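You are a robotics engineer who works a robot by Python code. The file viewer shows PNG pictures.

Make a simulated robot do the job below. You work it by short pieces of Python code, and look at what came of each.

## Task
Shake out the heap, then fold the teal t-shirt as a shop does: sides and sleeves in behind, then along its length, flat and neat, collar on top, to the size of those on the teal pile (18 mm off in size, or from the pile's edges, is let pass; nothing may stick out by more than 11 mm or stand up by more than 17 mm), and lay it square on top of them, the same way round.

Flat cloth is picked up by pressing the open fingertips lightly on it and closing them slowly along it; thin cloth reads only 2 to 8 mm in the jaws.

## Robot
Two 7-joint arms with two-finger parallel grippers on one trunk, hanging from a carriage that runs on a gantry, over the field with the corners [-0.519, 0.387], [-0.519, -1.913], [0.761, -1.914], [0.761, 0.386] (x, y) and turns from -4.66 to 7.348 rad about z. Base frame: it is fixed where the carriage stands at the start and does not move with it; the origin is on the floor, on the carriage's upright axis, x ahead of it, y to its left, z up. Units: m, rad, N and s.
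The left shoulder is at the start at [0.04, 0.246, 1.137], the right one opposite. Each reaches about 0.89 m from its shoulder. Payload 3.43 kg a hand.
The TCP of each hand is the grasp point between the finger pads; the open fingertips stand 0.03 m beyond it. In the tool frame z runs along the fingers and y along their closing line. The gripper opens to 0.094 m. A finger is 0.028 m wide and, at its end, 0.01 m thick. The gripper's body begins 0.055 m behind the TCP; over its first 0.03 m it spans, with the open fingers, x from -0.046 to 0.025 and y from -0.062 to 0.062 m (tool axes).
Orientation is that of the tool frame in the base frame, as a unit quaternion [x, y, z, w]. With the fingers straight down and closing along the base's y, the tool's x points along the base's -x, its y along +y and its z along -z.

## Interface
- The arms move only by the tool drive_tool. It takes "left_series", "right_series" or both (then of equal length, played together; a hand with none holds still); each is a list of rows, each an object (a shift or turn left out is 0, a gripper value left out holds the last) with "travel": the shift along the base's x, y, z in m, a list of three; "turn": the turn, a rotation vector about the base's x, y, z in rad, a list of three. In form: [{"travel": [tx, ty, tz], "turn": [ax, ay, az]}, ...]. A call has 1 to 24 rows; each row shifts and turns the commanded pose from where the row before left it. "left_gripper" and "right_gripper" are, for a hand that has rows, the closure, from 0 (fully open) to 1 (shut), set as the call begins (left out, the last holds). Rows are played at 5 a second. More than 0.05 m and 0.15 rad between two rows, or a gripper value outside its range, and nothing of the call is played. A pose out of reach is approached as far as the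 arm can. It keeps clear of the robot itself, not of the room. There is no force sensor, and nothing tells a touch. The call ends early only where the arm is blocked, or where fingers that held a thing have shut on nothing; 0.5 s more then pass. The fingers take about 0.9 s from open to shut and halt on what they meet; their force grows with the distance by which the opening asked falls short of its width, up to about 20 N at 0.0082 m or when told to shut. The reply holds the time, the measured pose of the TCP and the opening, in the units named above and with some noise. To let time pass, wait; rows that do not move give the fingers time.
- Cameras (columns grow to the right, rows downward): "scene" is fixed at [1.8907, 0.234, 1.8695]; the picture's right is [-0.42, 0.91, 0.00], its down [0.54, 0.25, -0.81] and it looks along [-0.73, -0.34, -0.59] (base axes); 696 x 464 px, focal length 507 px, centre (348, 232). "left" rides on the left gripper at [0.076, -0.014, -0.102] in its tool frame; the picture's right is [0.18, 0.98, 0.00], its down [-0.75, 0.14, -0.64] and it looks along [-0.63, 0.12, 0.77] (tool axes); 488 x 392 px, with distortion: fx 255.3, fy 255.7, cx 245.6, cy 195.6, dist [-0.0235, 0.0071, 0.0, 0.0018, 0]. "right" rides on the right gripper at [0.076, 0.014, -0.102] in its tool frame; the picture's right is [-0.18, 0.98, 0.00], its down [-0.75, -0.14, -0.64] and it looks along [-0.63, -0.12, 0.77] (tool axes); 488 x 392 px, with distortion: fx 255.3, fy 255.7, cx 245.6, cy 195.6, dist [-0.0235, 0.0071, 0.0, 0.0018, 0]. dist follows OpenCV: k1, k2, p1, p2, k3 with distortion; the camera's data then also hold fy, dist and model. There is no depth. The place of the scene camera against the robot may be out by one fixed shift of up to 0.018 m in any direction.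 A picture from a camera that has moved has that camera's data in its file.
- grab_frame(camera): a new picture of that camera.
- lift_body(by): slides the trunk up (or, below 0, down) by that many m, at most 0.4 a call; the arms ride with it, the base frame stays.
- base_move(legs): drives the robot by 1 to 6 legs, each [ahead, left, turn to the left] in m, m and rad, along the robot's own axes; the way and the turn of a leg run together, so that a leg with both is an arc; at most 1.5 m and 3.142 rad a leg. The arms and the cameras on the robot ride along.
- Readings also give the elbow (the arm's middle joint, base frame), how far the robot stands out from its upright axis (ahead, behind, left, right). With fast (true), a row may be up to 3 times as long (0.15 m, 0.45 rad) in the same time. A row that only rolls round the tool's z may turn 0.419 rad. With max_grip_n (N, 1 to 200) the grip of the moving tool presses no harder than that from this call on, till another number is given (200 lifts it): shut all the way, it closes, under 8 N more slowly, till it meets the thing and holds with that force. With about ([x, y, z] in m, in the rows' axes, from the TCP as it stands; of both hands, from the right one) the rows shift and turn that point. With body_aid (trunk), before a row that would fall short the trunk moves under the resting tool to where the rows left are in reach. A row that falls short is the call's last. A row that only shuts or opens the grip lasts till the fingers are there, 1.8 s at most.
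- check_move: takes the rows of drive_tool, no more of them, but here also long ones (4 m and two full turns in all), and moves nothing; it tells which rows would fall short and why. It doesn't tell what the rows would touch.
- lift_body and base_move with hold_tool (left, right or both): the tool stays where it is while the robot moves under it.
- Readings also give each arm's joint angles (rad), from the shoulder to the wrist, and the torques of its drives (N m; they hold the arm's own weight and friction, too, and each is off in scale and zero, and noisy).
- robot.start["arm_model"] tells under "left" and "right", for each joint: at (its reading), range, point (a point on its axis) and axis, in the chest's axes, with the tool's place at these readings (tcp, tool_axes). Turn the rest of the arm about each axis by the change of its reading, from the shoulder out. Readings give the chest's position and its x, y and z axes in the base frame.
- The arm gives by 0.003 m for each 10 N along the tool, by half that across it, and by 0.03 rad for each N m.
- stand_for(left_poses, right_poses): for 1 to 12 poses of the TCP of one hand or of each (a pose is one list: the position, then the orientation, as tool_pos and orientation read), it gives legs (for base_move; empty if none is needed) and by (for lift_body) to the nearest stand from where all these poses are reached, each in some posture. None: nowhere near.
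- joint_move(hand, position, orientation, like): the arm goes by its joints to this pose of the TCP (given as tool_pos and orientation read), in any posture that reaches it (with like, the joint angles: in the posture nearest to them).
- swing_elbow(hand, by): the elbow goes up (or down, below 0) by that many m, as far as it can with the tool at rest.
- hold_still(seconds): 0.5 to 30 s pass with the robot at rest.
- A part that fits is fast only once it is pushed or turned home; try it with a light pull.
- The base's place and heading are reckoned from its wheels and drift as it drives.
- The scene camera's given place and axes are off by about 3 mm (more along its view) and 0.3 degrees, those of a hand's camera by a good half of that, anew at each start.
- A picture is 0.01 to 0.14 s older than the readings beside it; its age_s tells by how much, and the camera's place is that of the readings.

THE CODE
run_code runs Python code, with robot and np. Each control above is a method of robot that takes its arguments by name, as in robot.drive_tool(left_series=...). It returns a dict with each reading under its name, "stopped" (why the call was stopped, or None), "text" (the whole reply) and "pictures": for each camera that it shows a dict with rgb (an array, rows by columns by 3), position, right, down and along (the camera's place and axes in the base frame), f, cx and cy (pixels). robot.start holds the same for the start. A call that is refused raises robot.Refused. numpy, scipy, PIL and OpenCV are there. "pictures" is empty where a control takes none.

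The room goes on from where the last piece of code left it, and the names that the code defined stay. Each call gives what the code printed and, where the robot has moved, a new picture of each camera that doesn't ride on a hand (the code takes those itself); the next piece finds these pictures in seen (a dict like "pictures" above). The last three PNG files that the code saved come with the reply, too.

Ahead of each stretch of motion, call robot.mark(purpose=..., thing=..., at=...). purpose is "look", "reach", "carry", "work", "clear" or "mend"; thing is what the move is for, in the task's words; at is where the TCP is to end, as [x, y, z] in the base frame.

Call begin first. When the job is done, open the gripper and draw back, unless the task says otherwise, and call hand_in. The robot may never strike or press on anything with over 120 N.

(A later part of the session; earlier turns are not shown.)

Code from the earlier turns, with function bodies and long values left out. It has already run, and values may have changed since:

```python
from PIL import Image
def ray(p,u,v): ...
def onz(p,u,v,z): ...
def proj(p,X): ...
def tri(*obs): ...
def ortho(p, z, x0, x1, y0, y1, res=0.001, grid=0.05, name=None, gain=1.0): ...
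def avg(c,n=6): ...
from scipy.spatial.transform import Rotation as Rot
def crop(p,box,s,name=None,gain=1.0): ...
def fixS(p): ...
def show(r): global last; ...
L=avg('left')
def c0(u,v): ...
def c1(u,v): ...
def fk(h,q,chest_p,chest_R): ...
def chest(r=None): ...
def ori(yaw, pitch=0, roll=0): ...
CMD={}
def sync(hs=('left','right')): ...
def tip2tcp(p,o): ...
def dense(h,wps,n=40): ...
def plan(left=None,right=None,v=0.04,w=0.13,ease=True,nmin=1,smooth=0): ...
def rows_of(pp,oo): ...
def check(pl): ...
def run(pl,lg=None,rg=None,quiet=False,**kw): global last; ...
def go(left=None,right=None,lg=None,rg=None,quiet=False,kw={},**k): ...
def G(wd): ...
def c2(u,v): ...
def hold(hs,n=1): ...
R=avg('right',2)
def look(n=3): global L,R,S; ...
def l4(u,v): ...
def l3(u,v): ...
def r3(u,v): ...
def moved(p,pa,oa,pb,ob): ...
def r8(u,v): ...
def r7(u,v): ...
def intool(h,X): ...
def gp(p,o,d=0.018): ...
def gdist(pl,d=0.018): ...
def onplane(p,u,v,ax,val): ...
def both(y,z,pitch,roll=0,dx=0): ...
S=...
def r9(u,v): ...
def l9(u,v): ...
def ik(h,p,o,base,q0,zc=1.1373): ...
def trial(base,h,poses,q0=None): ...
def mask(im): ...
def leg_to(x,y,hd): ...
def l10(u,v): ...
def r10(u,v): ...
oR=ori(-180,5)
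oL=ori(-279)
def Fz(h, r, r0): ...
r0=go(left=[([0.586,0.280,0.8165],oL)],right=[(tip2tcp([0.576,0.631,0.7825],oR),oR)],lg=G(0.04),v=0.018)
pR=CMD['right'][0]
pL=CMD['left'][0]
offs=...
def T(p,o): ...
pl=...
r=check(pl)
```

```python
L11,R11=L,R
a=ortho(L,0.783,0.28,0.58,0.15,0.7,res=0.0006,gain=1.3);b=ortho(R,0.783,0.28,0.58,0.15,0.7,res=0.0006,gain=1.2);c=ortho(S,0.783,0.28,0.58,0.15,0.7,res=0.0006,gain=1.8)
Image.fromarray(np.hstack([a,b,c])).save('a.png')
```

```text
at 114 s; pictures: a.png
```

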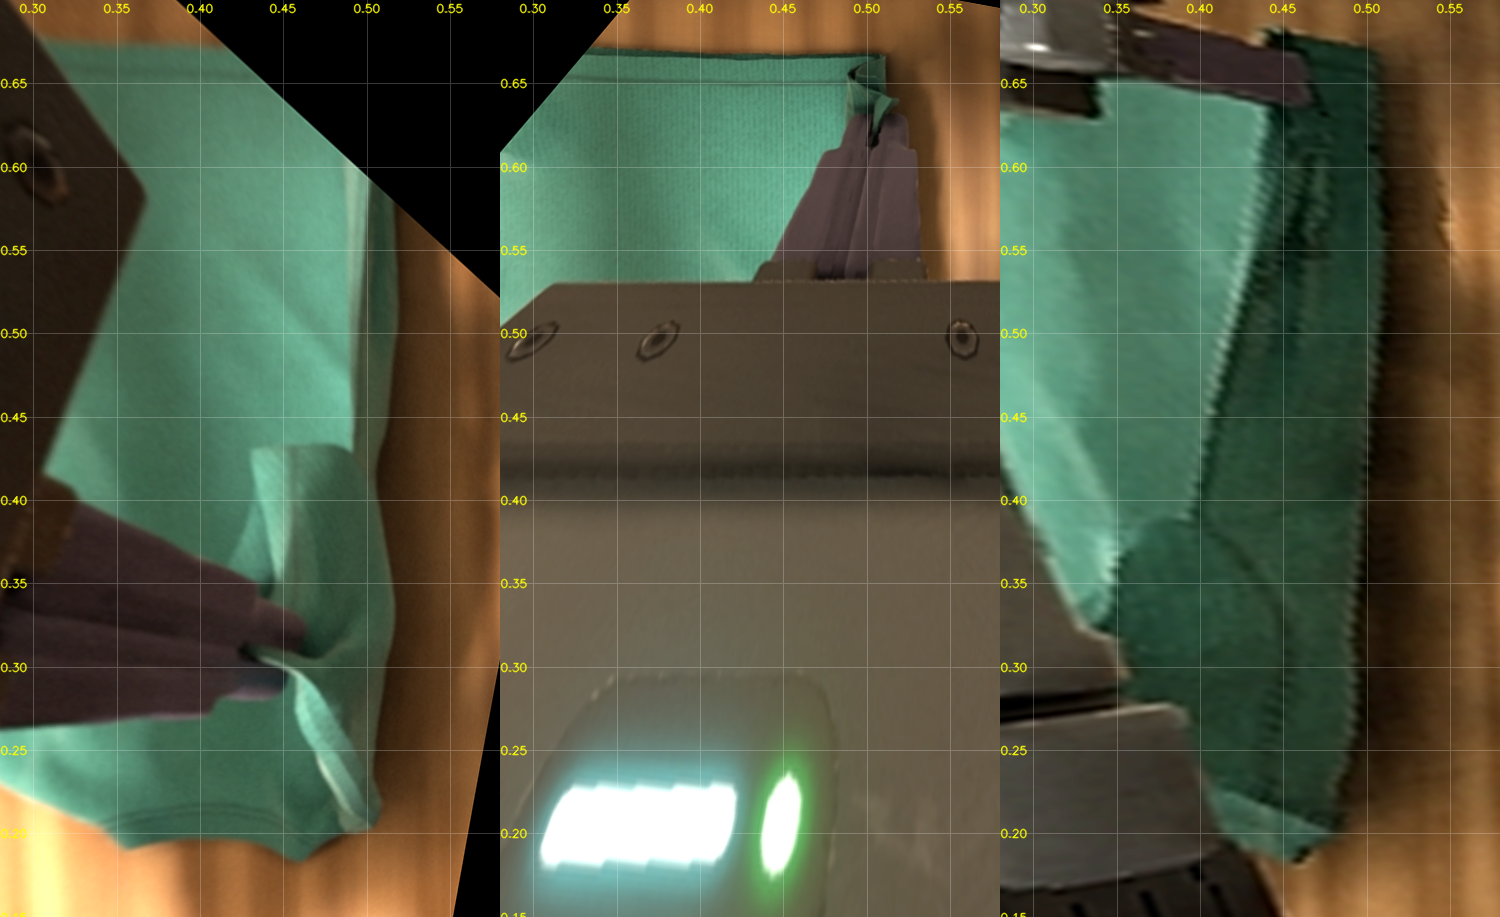

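```python
pl=plan(left=[T([0.445,0.298,0.893],ori(-295)),T([0.390,0.300,0.842],ori(-299)),T([0.360,0.301,0.800],ori(-301))],
        right=[T([0.491,0.632,0.820],oR),T([0.474,0.632,0.806],oR),T([0.466,0.632,0.793],oR)],v=0.02,smooth=8)
r=check(pl)
if 'every row' in r['text']:
    run(pl)
    look(3)
    def tri_ortho(x0,x1,y0,y1,z=0.785,res=0.0006,name='c.png'):
        Image.fromarray(np.hstack([ortho(p,z,x0,x1,y0,y1,res=res,gain=g) for p,g in((L,1.3),(R,1.2),(S,1.8))])).save(name)
    tri_ortho(0.28,0.58,0.15,0.7)
    crop(L,(0,0,488,250),2.5,'a.png',1.3);crop(R,(0,0,488,250),2.5,'b.png',1.2)
```

```text
CHECK 11 rows: every row is in reach
t 116.8 stopped None
left [0.3595 0.3007 0.8303] [ 0.963 -0.268  0.     0.   ] w 0.0031 q [ 1.96   0.445 -2.157  2.286 -1.038  0.012 -2.325] elb [0.129 0.216 1.242]
right [0.4661 0.6291 0.8233] [ 0.706  0.707  0.028 -0.03 ] w 0.0036 q [ 1.709  0.185 -2.016  1.19  -1.213  0.197 -0.161] elb [0.718 0.493 1.171]
base [0.597, 0.0366, 1.951] chest [0.5974, 0.0384, 1.1377]
at 117 s; pictures: scene, c.png, a.png, b.png
```

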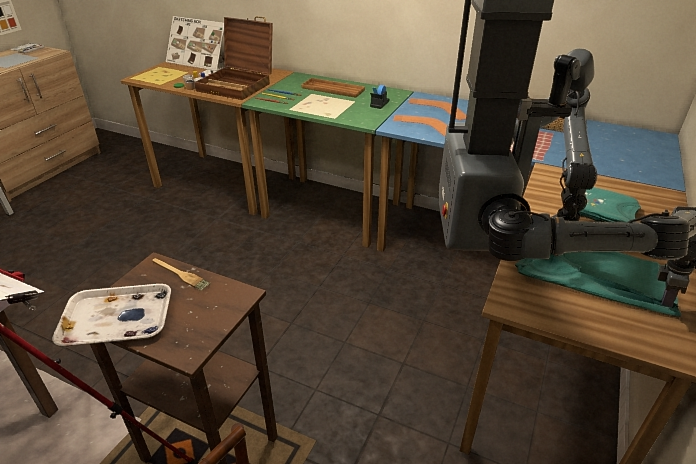

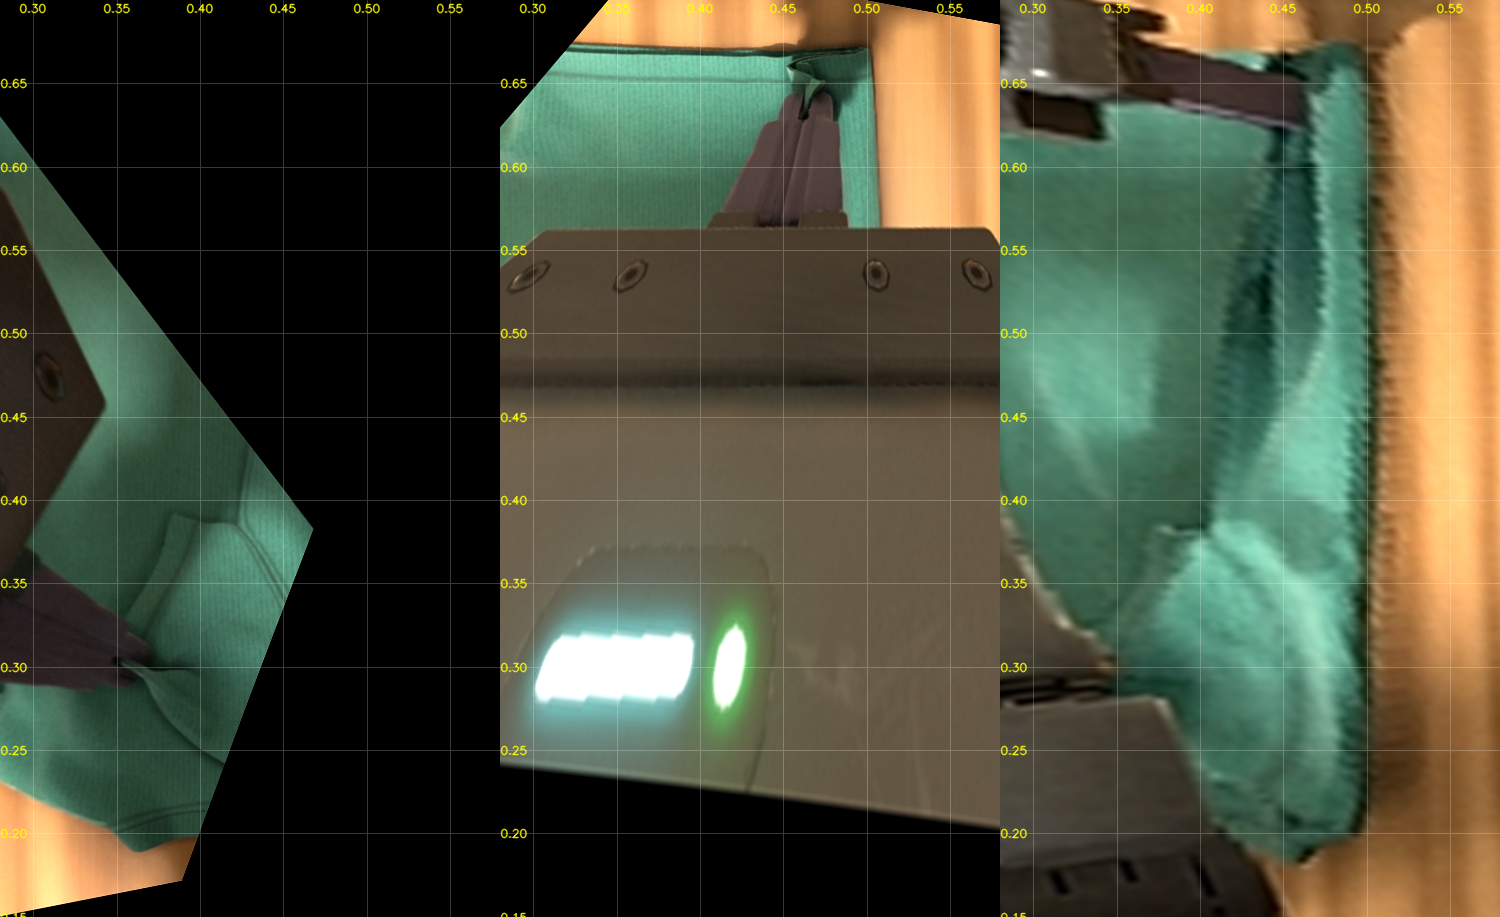

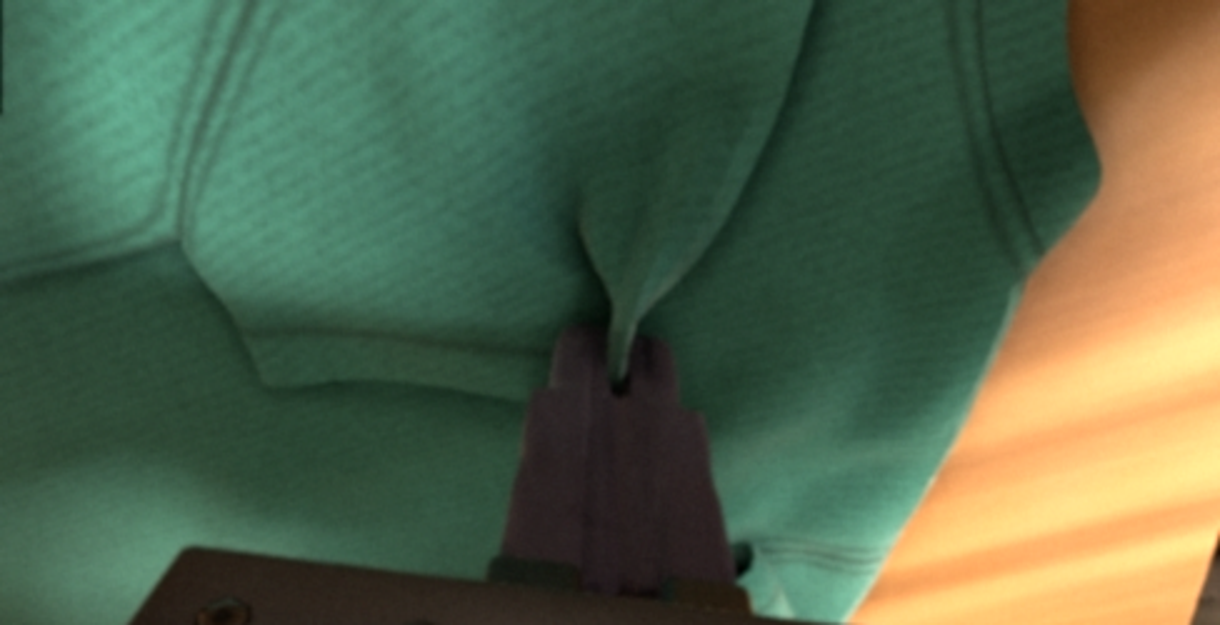

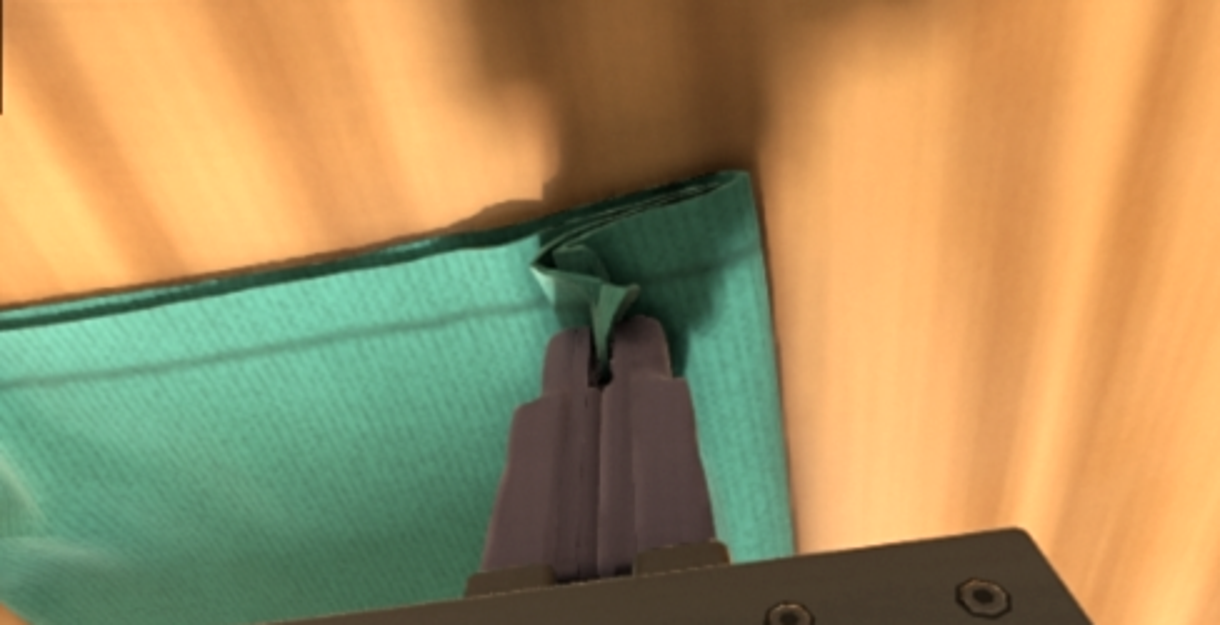

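```python
go(left=[T([0.357,0.301,0.793],ori(-301))],right=[T([0.471,0.632,0.793],oR)],nmin=2,quiet=True)
robot.mark(purpose='clear',thing='teal t-shirt',at=[0.46,0.63,0.83])
run(hold(['left','right']),lg=G(0.036),rg=G(0.036))
look(3)
crop(L,(0,0,488,250),2.5,'a.png',1.3);crop(R,(0,0,488,250),2.5,'b.png',1.2);crop(S,(500,200,696,350),5,'c.png',1.6)
```

```text
t 118.8 stopped None
left [0.3574 0.3007 0.8226] [ 0.964 -0.267  0.     0.   ] w 0.036 q [ 1.943  0.447 -2.169  2.279 -1.033 -0.009 -2.337] elb [0.127 0.218 1.236]
right [0.4711 0.6296 0.8233] [ 0.706  0.707  0.028 -0.03 ] w 0.0355 q [ 1.71   0.201 -2.014  1.208 -1.211  0.192 -0.161] elb [0.723 0.494 1.171]
base [0.597, 0.0366, 1.951] chest [0.5975, 0.0385, 1.1377]
at 119 s; pictures: scene, a.png, b.png, c.png
```

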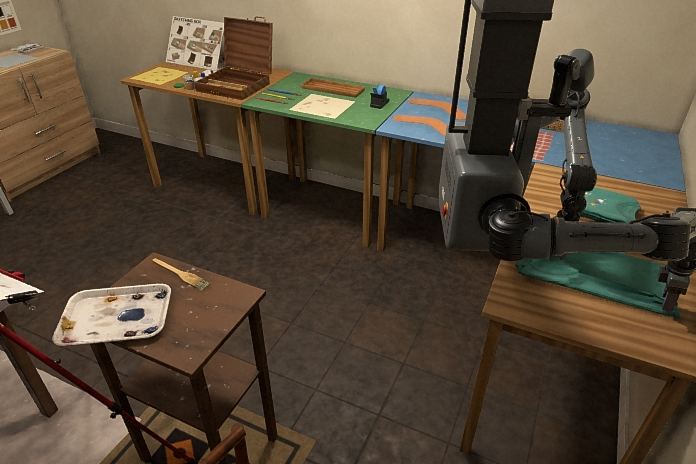

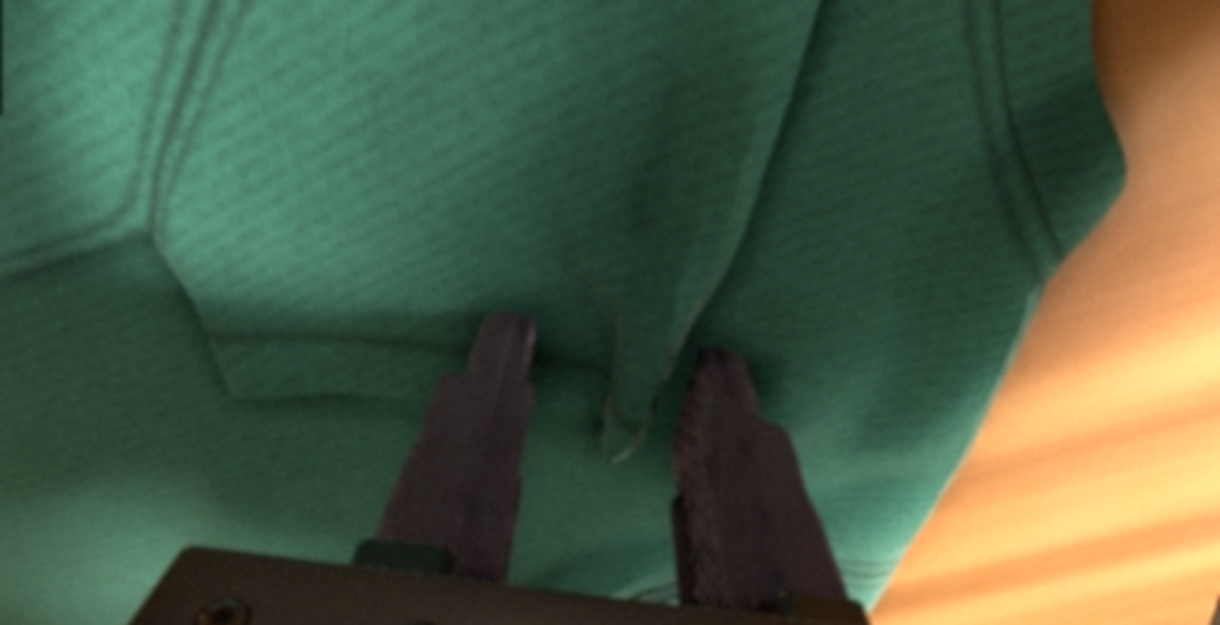

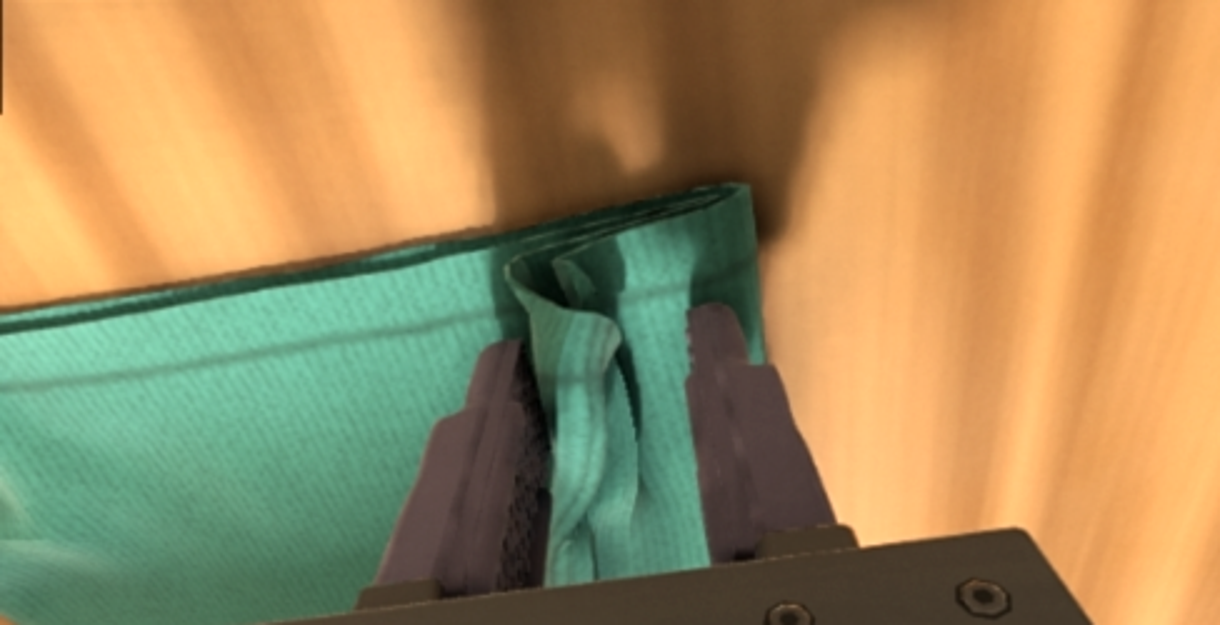

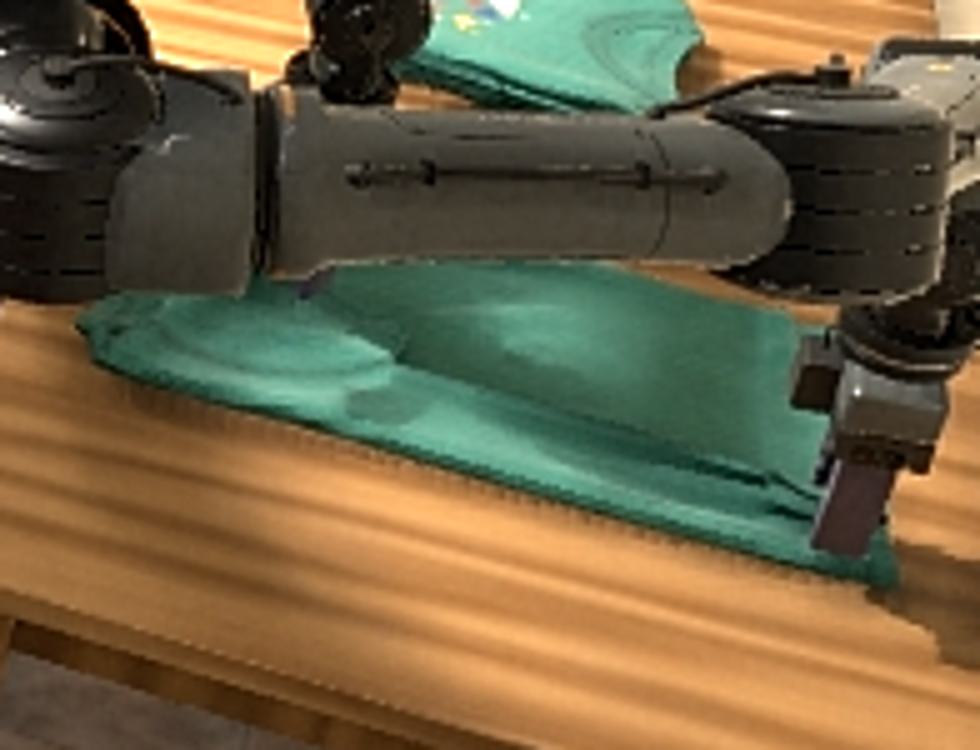

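```python
robot.mark(purpose='work',thing='teal t-shirt: smooth the folded edge',at=[0.41,0.63,0.87])
oL=ori(-301)
pl=plan(left=[T([0.340,0.273,0.792],oL),T([0.334,0.263,0.797],oL),T([0.345,0.275,0.87],ori(-290))],right=[T([0.430,0.632,0.7925],oR),T([0.412,0.632,0.797],oR),T([0.405,0.62,0.87],ori(-180,10))],v=0.016)
r=check(pl)
if 'every row' in r['text']:
    run(pl)
    look(3)
    crop(L,(0,0,488,250),2.5,'a.png',1.3);crop(R,(0,0,488,250),2.5,'b.png',1.2);tri_ortho(0.22,0.56,0.15,0.7,res=0.0007)
```

```text
CHECK 10 rows: every row is in reach
t 121.3 stopped None
left [0.3456 0.2742 0.8999] [ 0.985 -0.174  0.001 -0.001] w 0.036 q [ 2.096  0.597 -2.021  2.436 -1.155  0.176 -2.094] elb [0.101 0.165 1.273]
right [0.4052 0.6141 0.8997] [ 0.704  0.705  0.06  -0.062] w 0.0355 q [ 1.864  0.023 -2.042  1.15  -1.25   0.281 -0.056] elb [0.67  0.465 1.221]
base [0.597, 0.0366, 1.951] chest [0.5975, 0.0384, 1.1364]
at 121 s; pictures: scene, a.png, b.png, c.png
```

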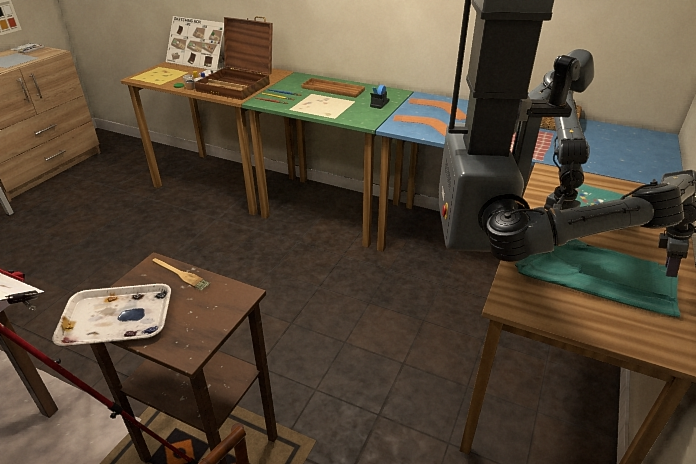

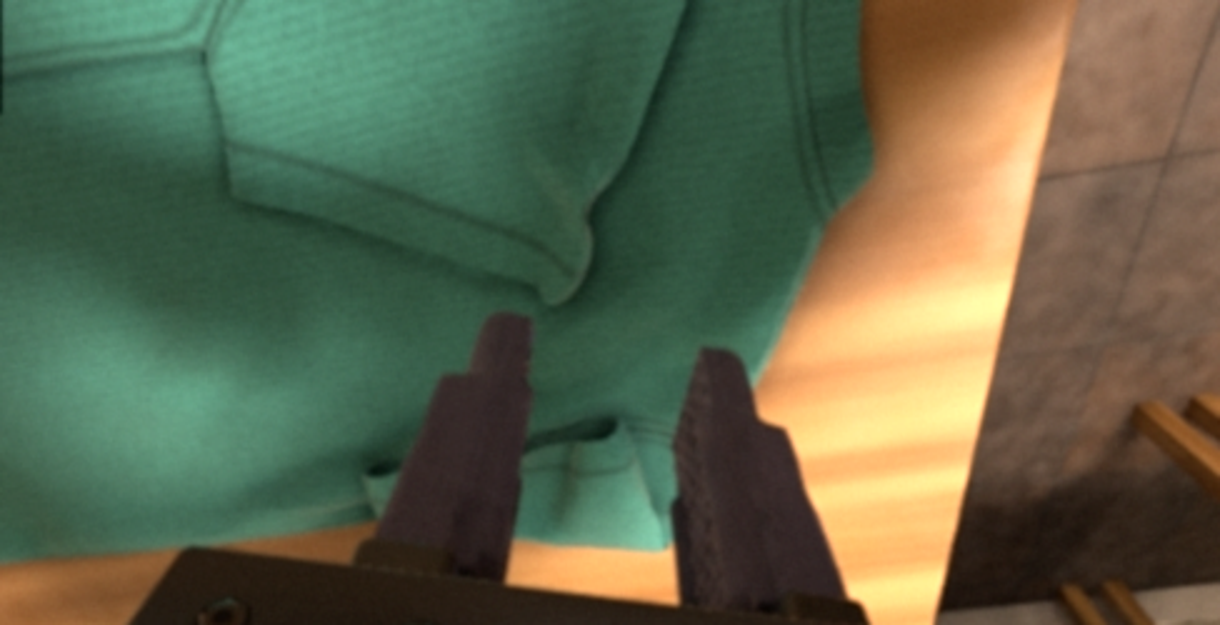

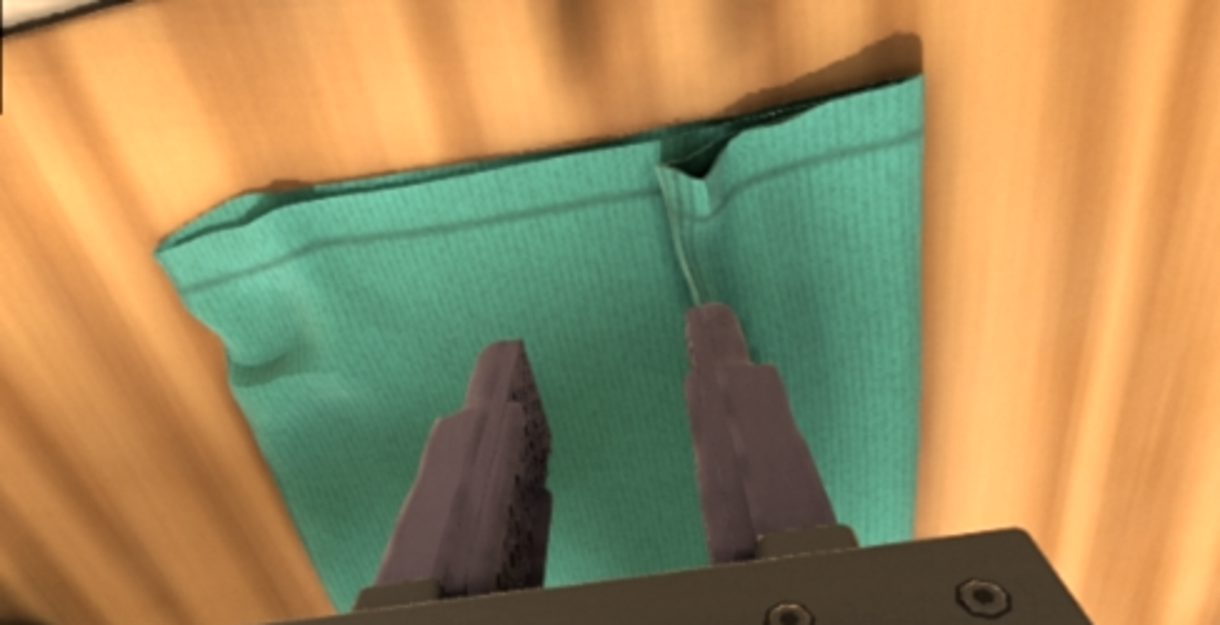

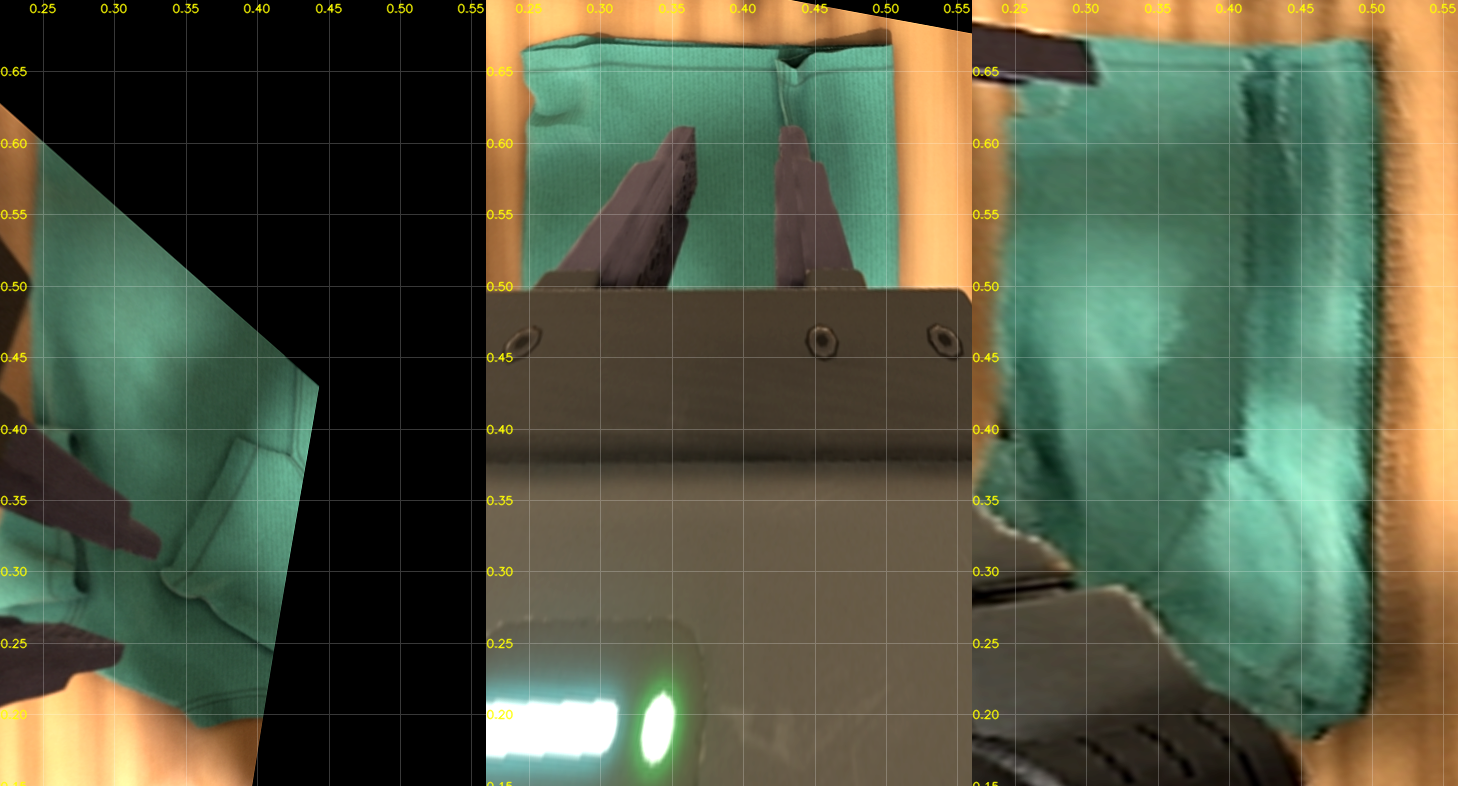

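```python
robot.mark(purpose='reach',thing='left sleeve and hem corner of the teal t-shirt',at=[0.265,0.29,0.875])
r=robot.base_move(legs=[leg_to(0.235,0.037,68)]);show(r);sync()
pl=plan(right=[([0.43,0.37,0.93],ori(-152,4)),([0.268,0.291,0.875],ori(-92))],left=[([0.205,0.52,0.92],ori(-257,3)),([0.26,0.628,0.875],ori(-180,5))],v=0.045,w=0.145,smooth=8)
r=check(pl)
if 'every row' in r['text']:
    run(pl,lg=G(0.034),rg=G(0.04))
    look(4);S12,L12,R12=S,L,R
    crop(L,(60,0,430,240),3.2,'a.png',1.3);crop(R,(60,0,430,240),3.2,'b.png',1.2)
    a=ortho(R,0.784,0.16,0.42,0.15,0.45,res=0.0004,gain=1.3);b=ortho(L,0.783,0.16,0.42,0.42,0.72,res=0.0004,gain=1.2)
    Image.fromarray(np.hstack([a[:750,:650],b[:750,:650]])).save('c.png')
```

```text
t 124.1 stopped None
left [0.2166 0.383  0.9002] [ 0.849 -0.529  0.002  0.   ] w 0.036 q [ 2.098  0.599 -2.021  2.435 -1.155  0.178 -2.098] elb [-0.036   0.4741  1.273 ]
right [0.4954 0.5866 0.8996] [ 0.917  0.39   0.079 -0.035] w 0.0355 q [ 1.862  0.023 -2.042  1.147 -1.25   0.281 -0.058] elb [0.582 0.296 1.221]
base [0.2321, 0.0336, 1.192] chest [0.2348, 0.038, 1.1365]
CHECK 20 rows: every row is in reach
t 128.6 stopped None
left [0.2595 0.628  0.875 ] [ 0.708  0.705  0.032 -0.031] w 0.033 q [ 1.894  0.501 -2.066  1.571 -1.22   0.194 -0.14 ] elb [0.005 0.497 1.221]
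right [0.2675 0.2909 0.8753] [ 0.017  1.     0.001 -0.001] w 0.0396 q [ 2.035 -0.127 -1.862  2.14  -1.031  0.206 -1.236] elb [0.523 0.289 1.277]
base [0.2319, 0.0337, 1.192] chest [0.2344, 0.0382, 1.1364]
at 129 s; pictures: scene, a.png, b.png, c.png
```

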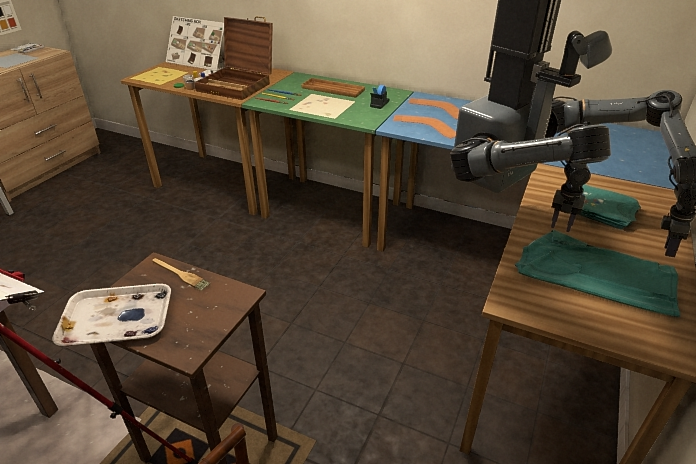

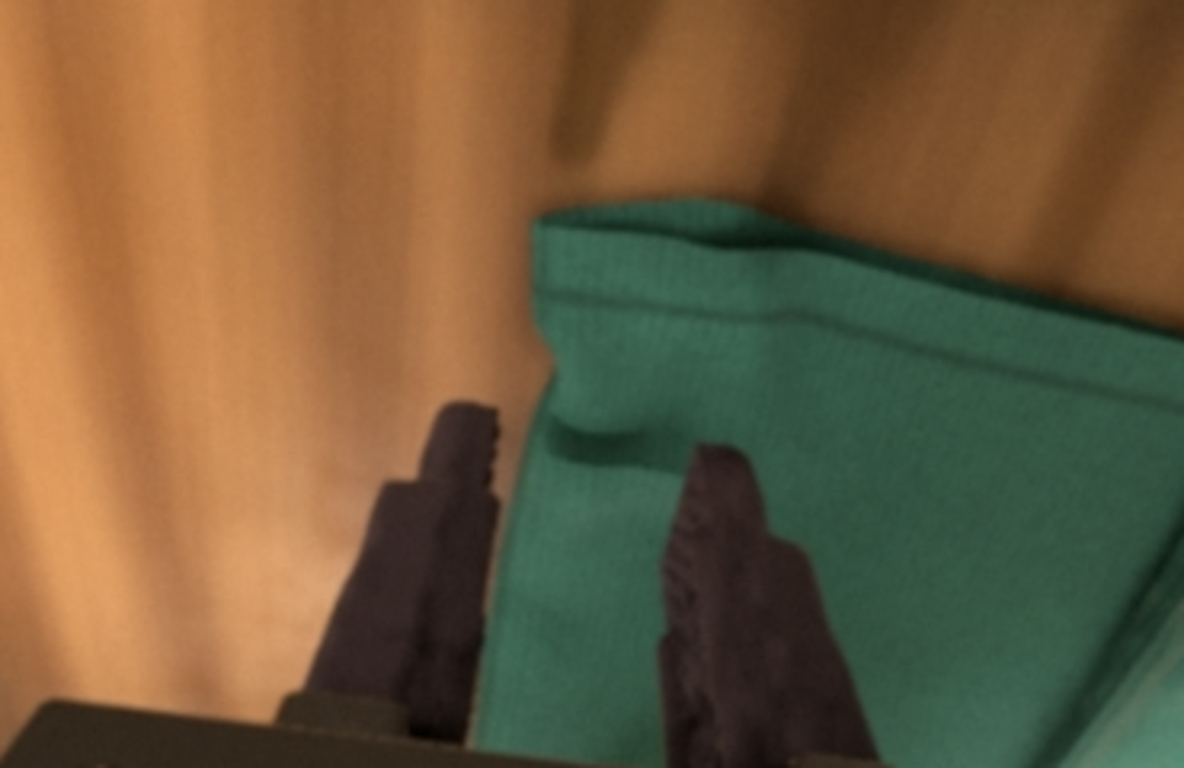

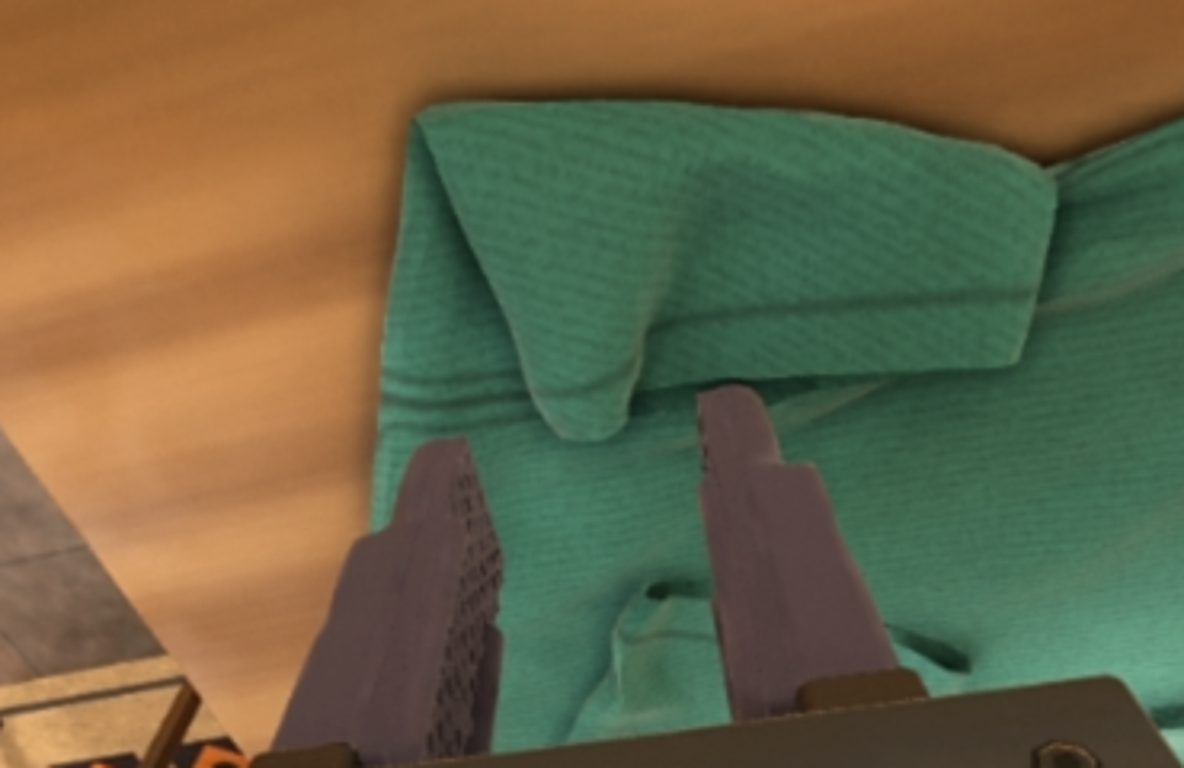

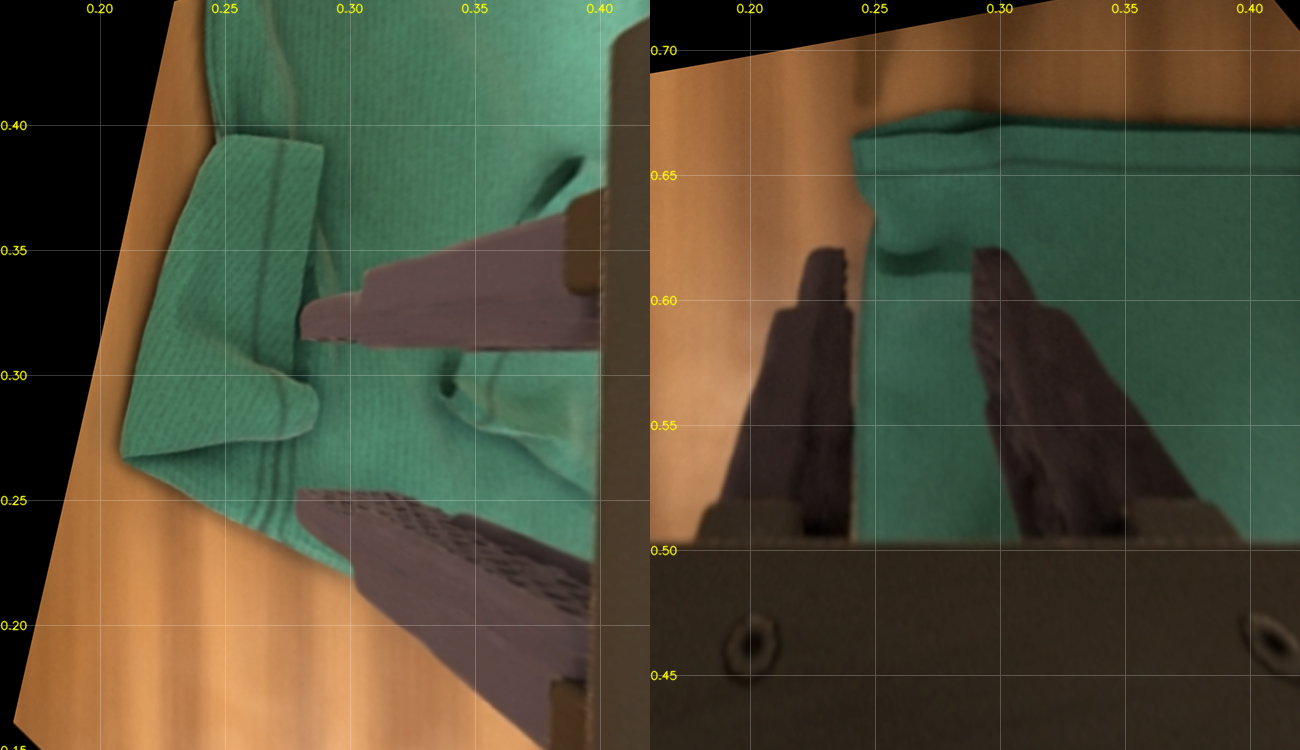

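```python
oL=ori(-180,7);oR=ori(-91)
robot.mark(purpose='reach',thing='left cuff and hem corner of the teal t-shirt',at=[0.2565,0.637,0.813])
pL=tip2tcp([0.2565,0.640,0.783],oL);pL[2]=0.8118
r0=go(right=[([0.266,0.2875,0.8168],oR)],left=[(pL,oL)],v=0.016)
print(np.array(r0['left_tool_pos'])-pL,r0['left_joint torques'])
look(2)
crop(L,(140,100,350,240),5,'a.png',1.3);crop(R,(140,100,350,240),5,'b.png',1.2)
```

```text
t 130.0 stopped None
left [0.2566 0.6365 0.8134] [ 0.708  0.704  0.044 -0.042] w 0.033 q [ 1.78   0.494 -2.1    1.531 -1.126  0.08  -0.159] elb [0.01  0.504 1.186]
right [0.2661 0.288  0.8171] [ 0.009  1.     0.    -0.001] w 0.0394 q [ 1.925 -0.195 -1.984  2.093 -0.986  0.075 -1.271] elb [0.507 0.307 1.238]
base [0.2319, 0.0337, 1.192] chest [0.2346, 0.0385, 1.1366]
[0.0001 0.0002 0.0016] [22.56, -0.92, 6.0, -1.46, 0.21, -0.25, 0.12]
at 130 s; pictures: scene, a.png, b.png
```

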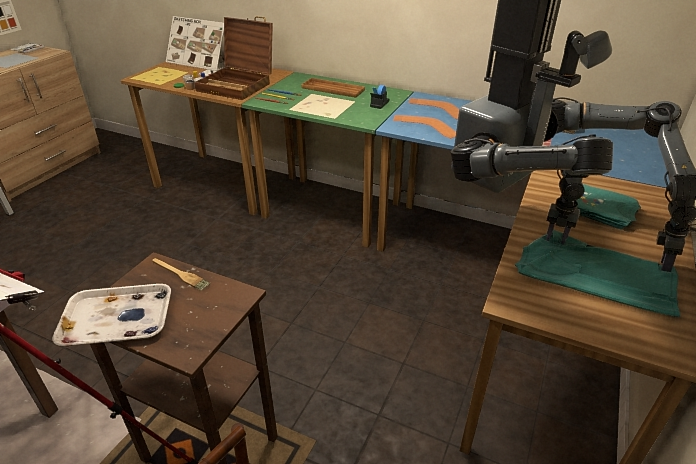

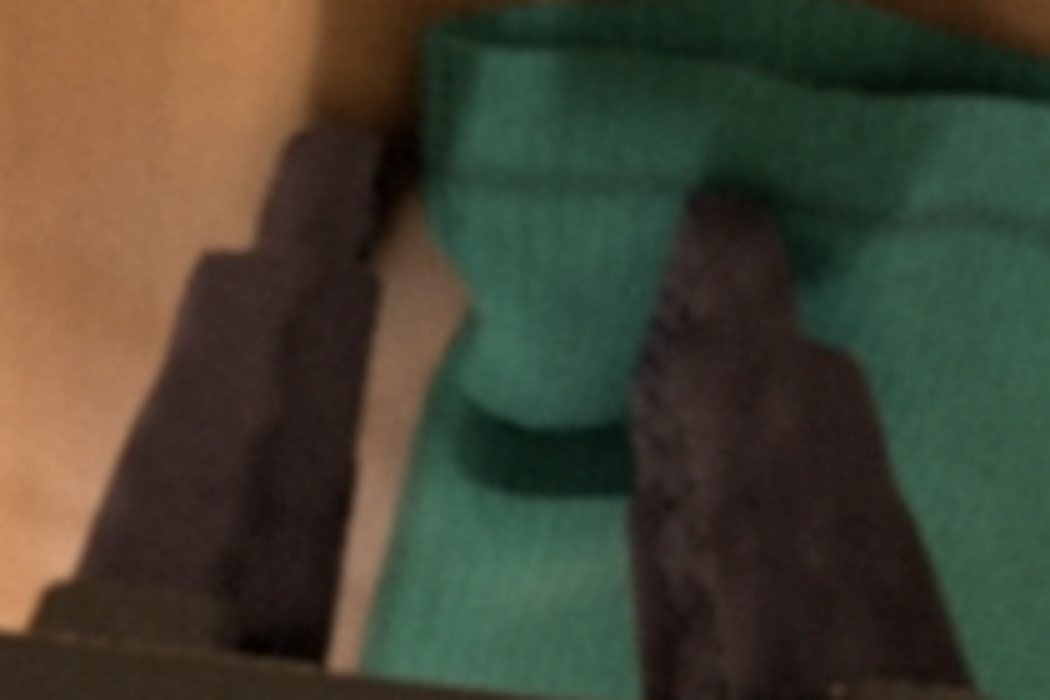

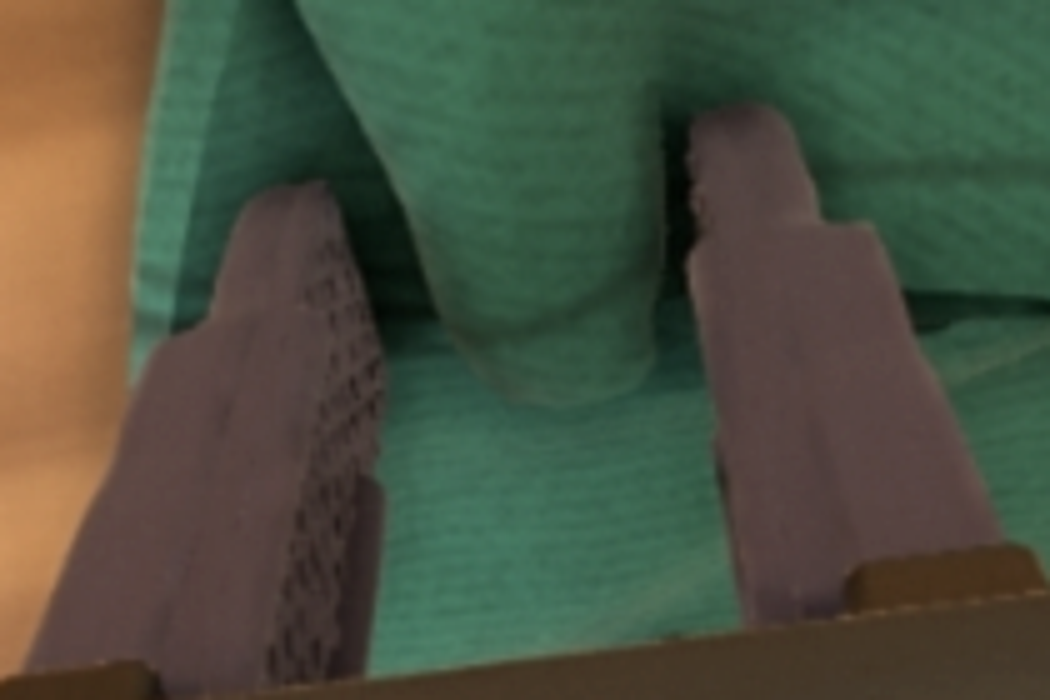

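```python
robot.mark(purpose='work',thing='teal t-shirt: pinch left cuff and hem corner',at=[0.265,0.637,0.812])
pR=CMD['right'][0];pL=CMD['left'][0]
offs=np.array([[0,0,0],[0.002,0,0],[0.006,0,0],[0.009,0,0],[0.009,0,0],[0.009,0,0],[0.009,0,0]])
pl={'left':(pL+offs,Rot.concatenate([oL]*7)),'right':(pR+0*offs,Rot.concatenate([oR]*7))}
run(pl,lg=1.0,rg=1.0)
look(2)
crop(L,(100,60,390,240),4,'a.png',1.3);crop(R,(100,60,390,240),4,'b.png',1.2)
```

```text
t 132.0 stopped None
left [0.2653 0.6375 0.8135] [ 0.708  0.704  0.041 -0.043] w 0.0026 q [ 1.773  0.463 -2.094  1.499 -1.134  0.093 -0.157] elb [0.02  0.504 1.185]
right [0.2662 0.2881 0.8176] [ 0.009  1.     0.002 -0.001] w 0.0031 q [ 1.927 -0.195 -1.983  2.096 -0.986  0.072 -1.267] elb [0.5071 0.306  1.238 ]
base [0.2319, 0.0337, 1.192] chest [0.2344, 0.0386, 1.1364]
at 132 s; pictures: scene, a.png, b.png
```

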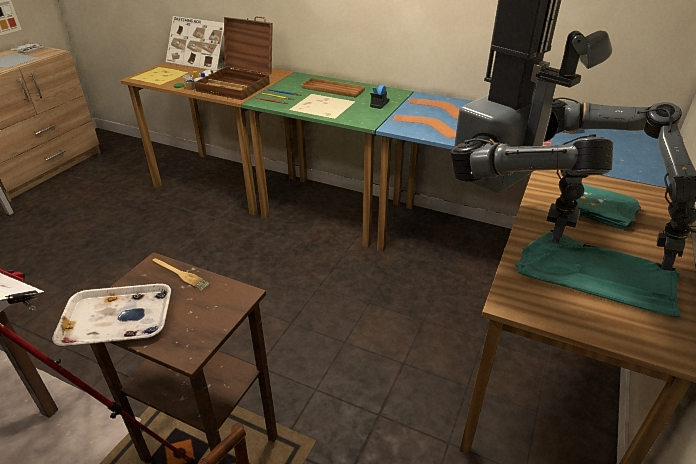

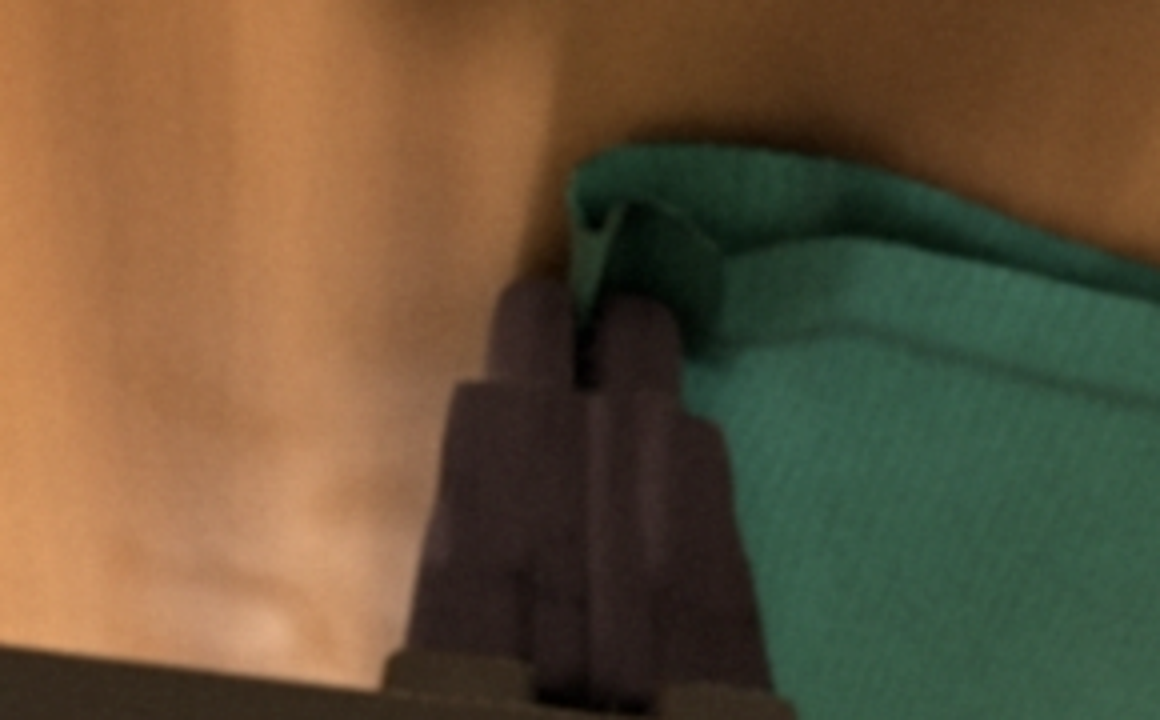

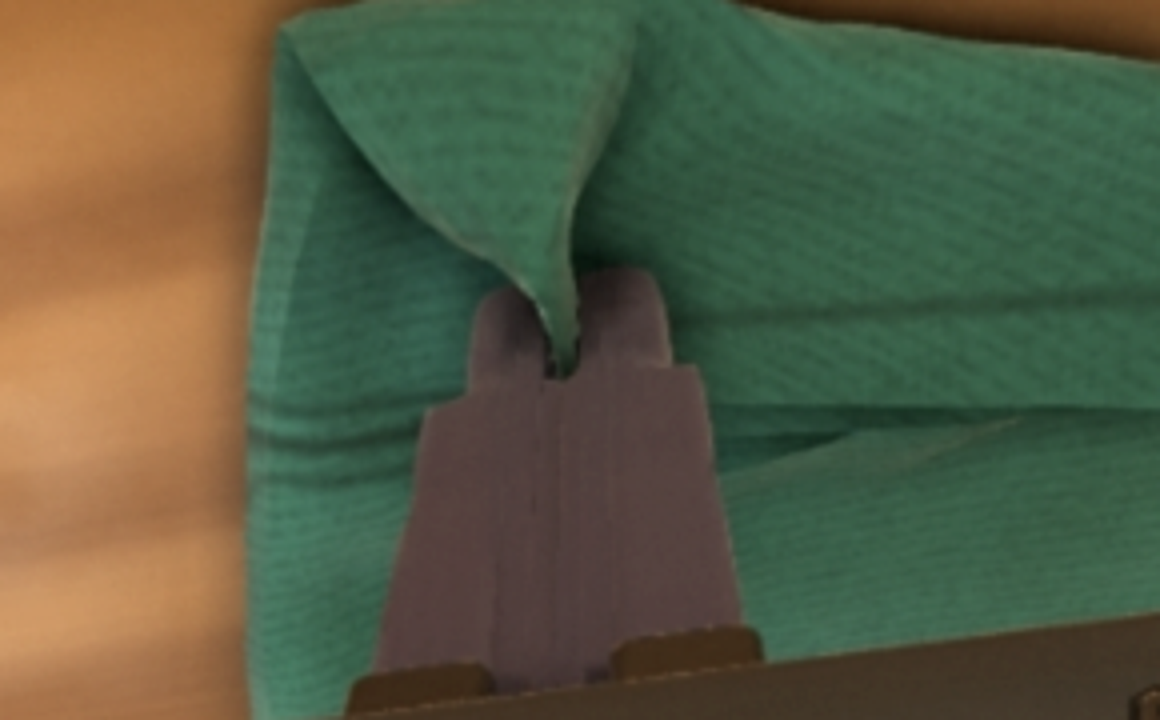

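```python
pl=plan(right=[T([0.240,0.294,0.858],ori(-87)),T([0.272,0.299,0.903],ori(-83)),T([0.312,0.302,0.914],ori(-80)),T([0.372,0.304,0.890],ori(-76)),T([0.417,0.305,0.845],ori(-72)),T([0.440,0.305,0.812],ori(-70))],
        left=[T([0.269,0.641,0.797],oL),T([0.288,0.642,0.814],oL),T([0.307,0.642,0.820],oL),T([0.322,0.642,0.815],oL),T([0.331,0.642,0.805],oL),T([0.335,0.642,0.798],oL)],v=0.02,smooth=8)
r=check(pl)
if 'every row' in r['text']:
    robot.mark(purpose='work',thing='teal t-shirt: fold left side and sleeve in',at=[0.448,0.305,0.828])
    run(pl)
    look(3)
    crop(L,(0,0,488,250),2.5,'a.png',1.3);crop(R,(0,0,488,250),2.5,'b.png',1.2);tri_ortho(0.24,0.56,0.15,0.7,res=0.00065)
```

```text
CHECK 18 rows: every row is in reach
t 136.1 stopped None
left [0.3353 0.6387 0.8274] [ 0.708  0.704  0.041 -0.043] w 0.0026 q [ 1.765  0.267 -2.075  1.307 -1.164  0.178 -0.136] elb [0.087 0.498 1.186]
right [0.4404 0.305  0.842 ] [-0.172  0.985 -0.001 -0.001] w 0.0029 q [ 2.011  0.333 -2.138  2.279 -0.997  0.068 -2.026] elb [0.672 0.233 1.261]
base [0.2319, 0.0337, 1.192] chest [0.2346, 0.0382, 1.1363]
at 136 s; pictures: scene, a.png, b.png, c.png
```

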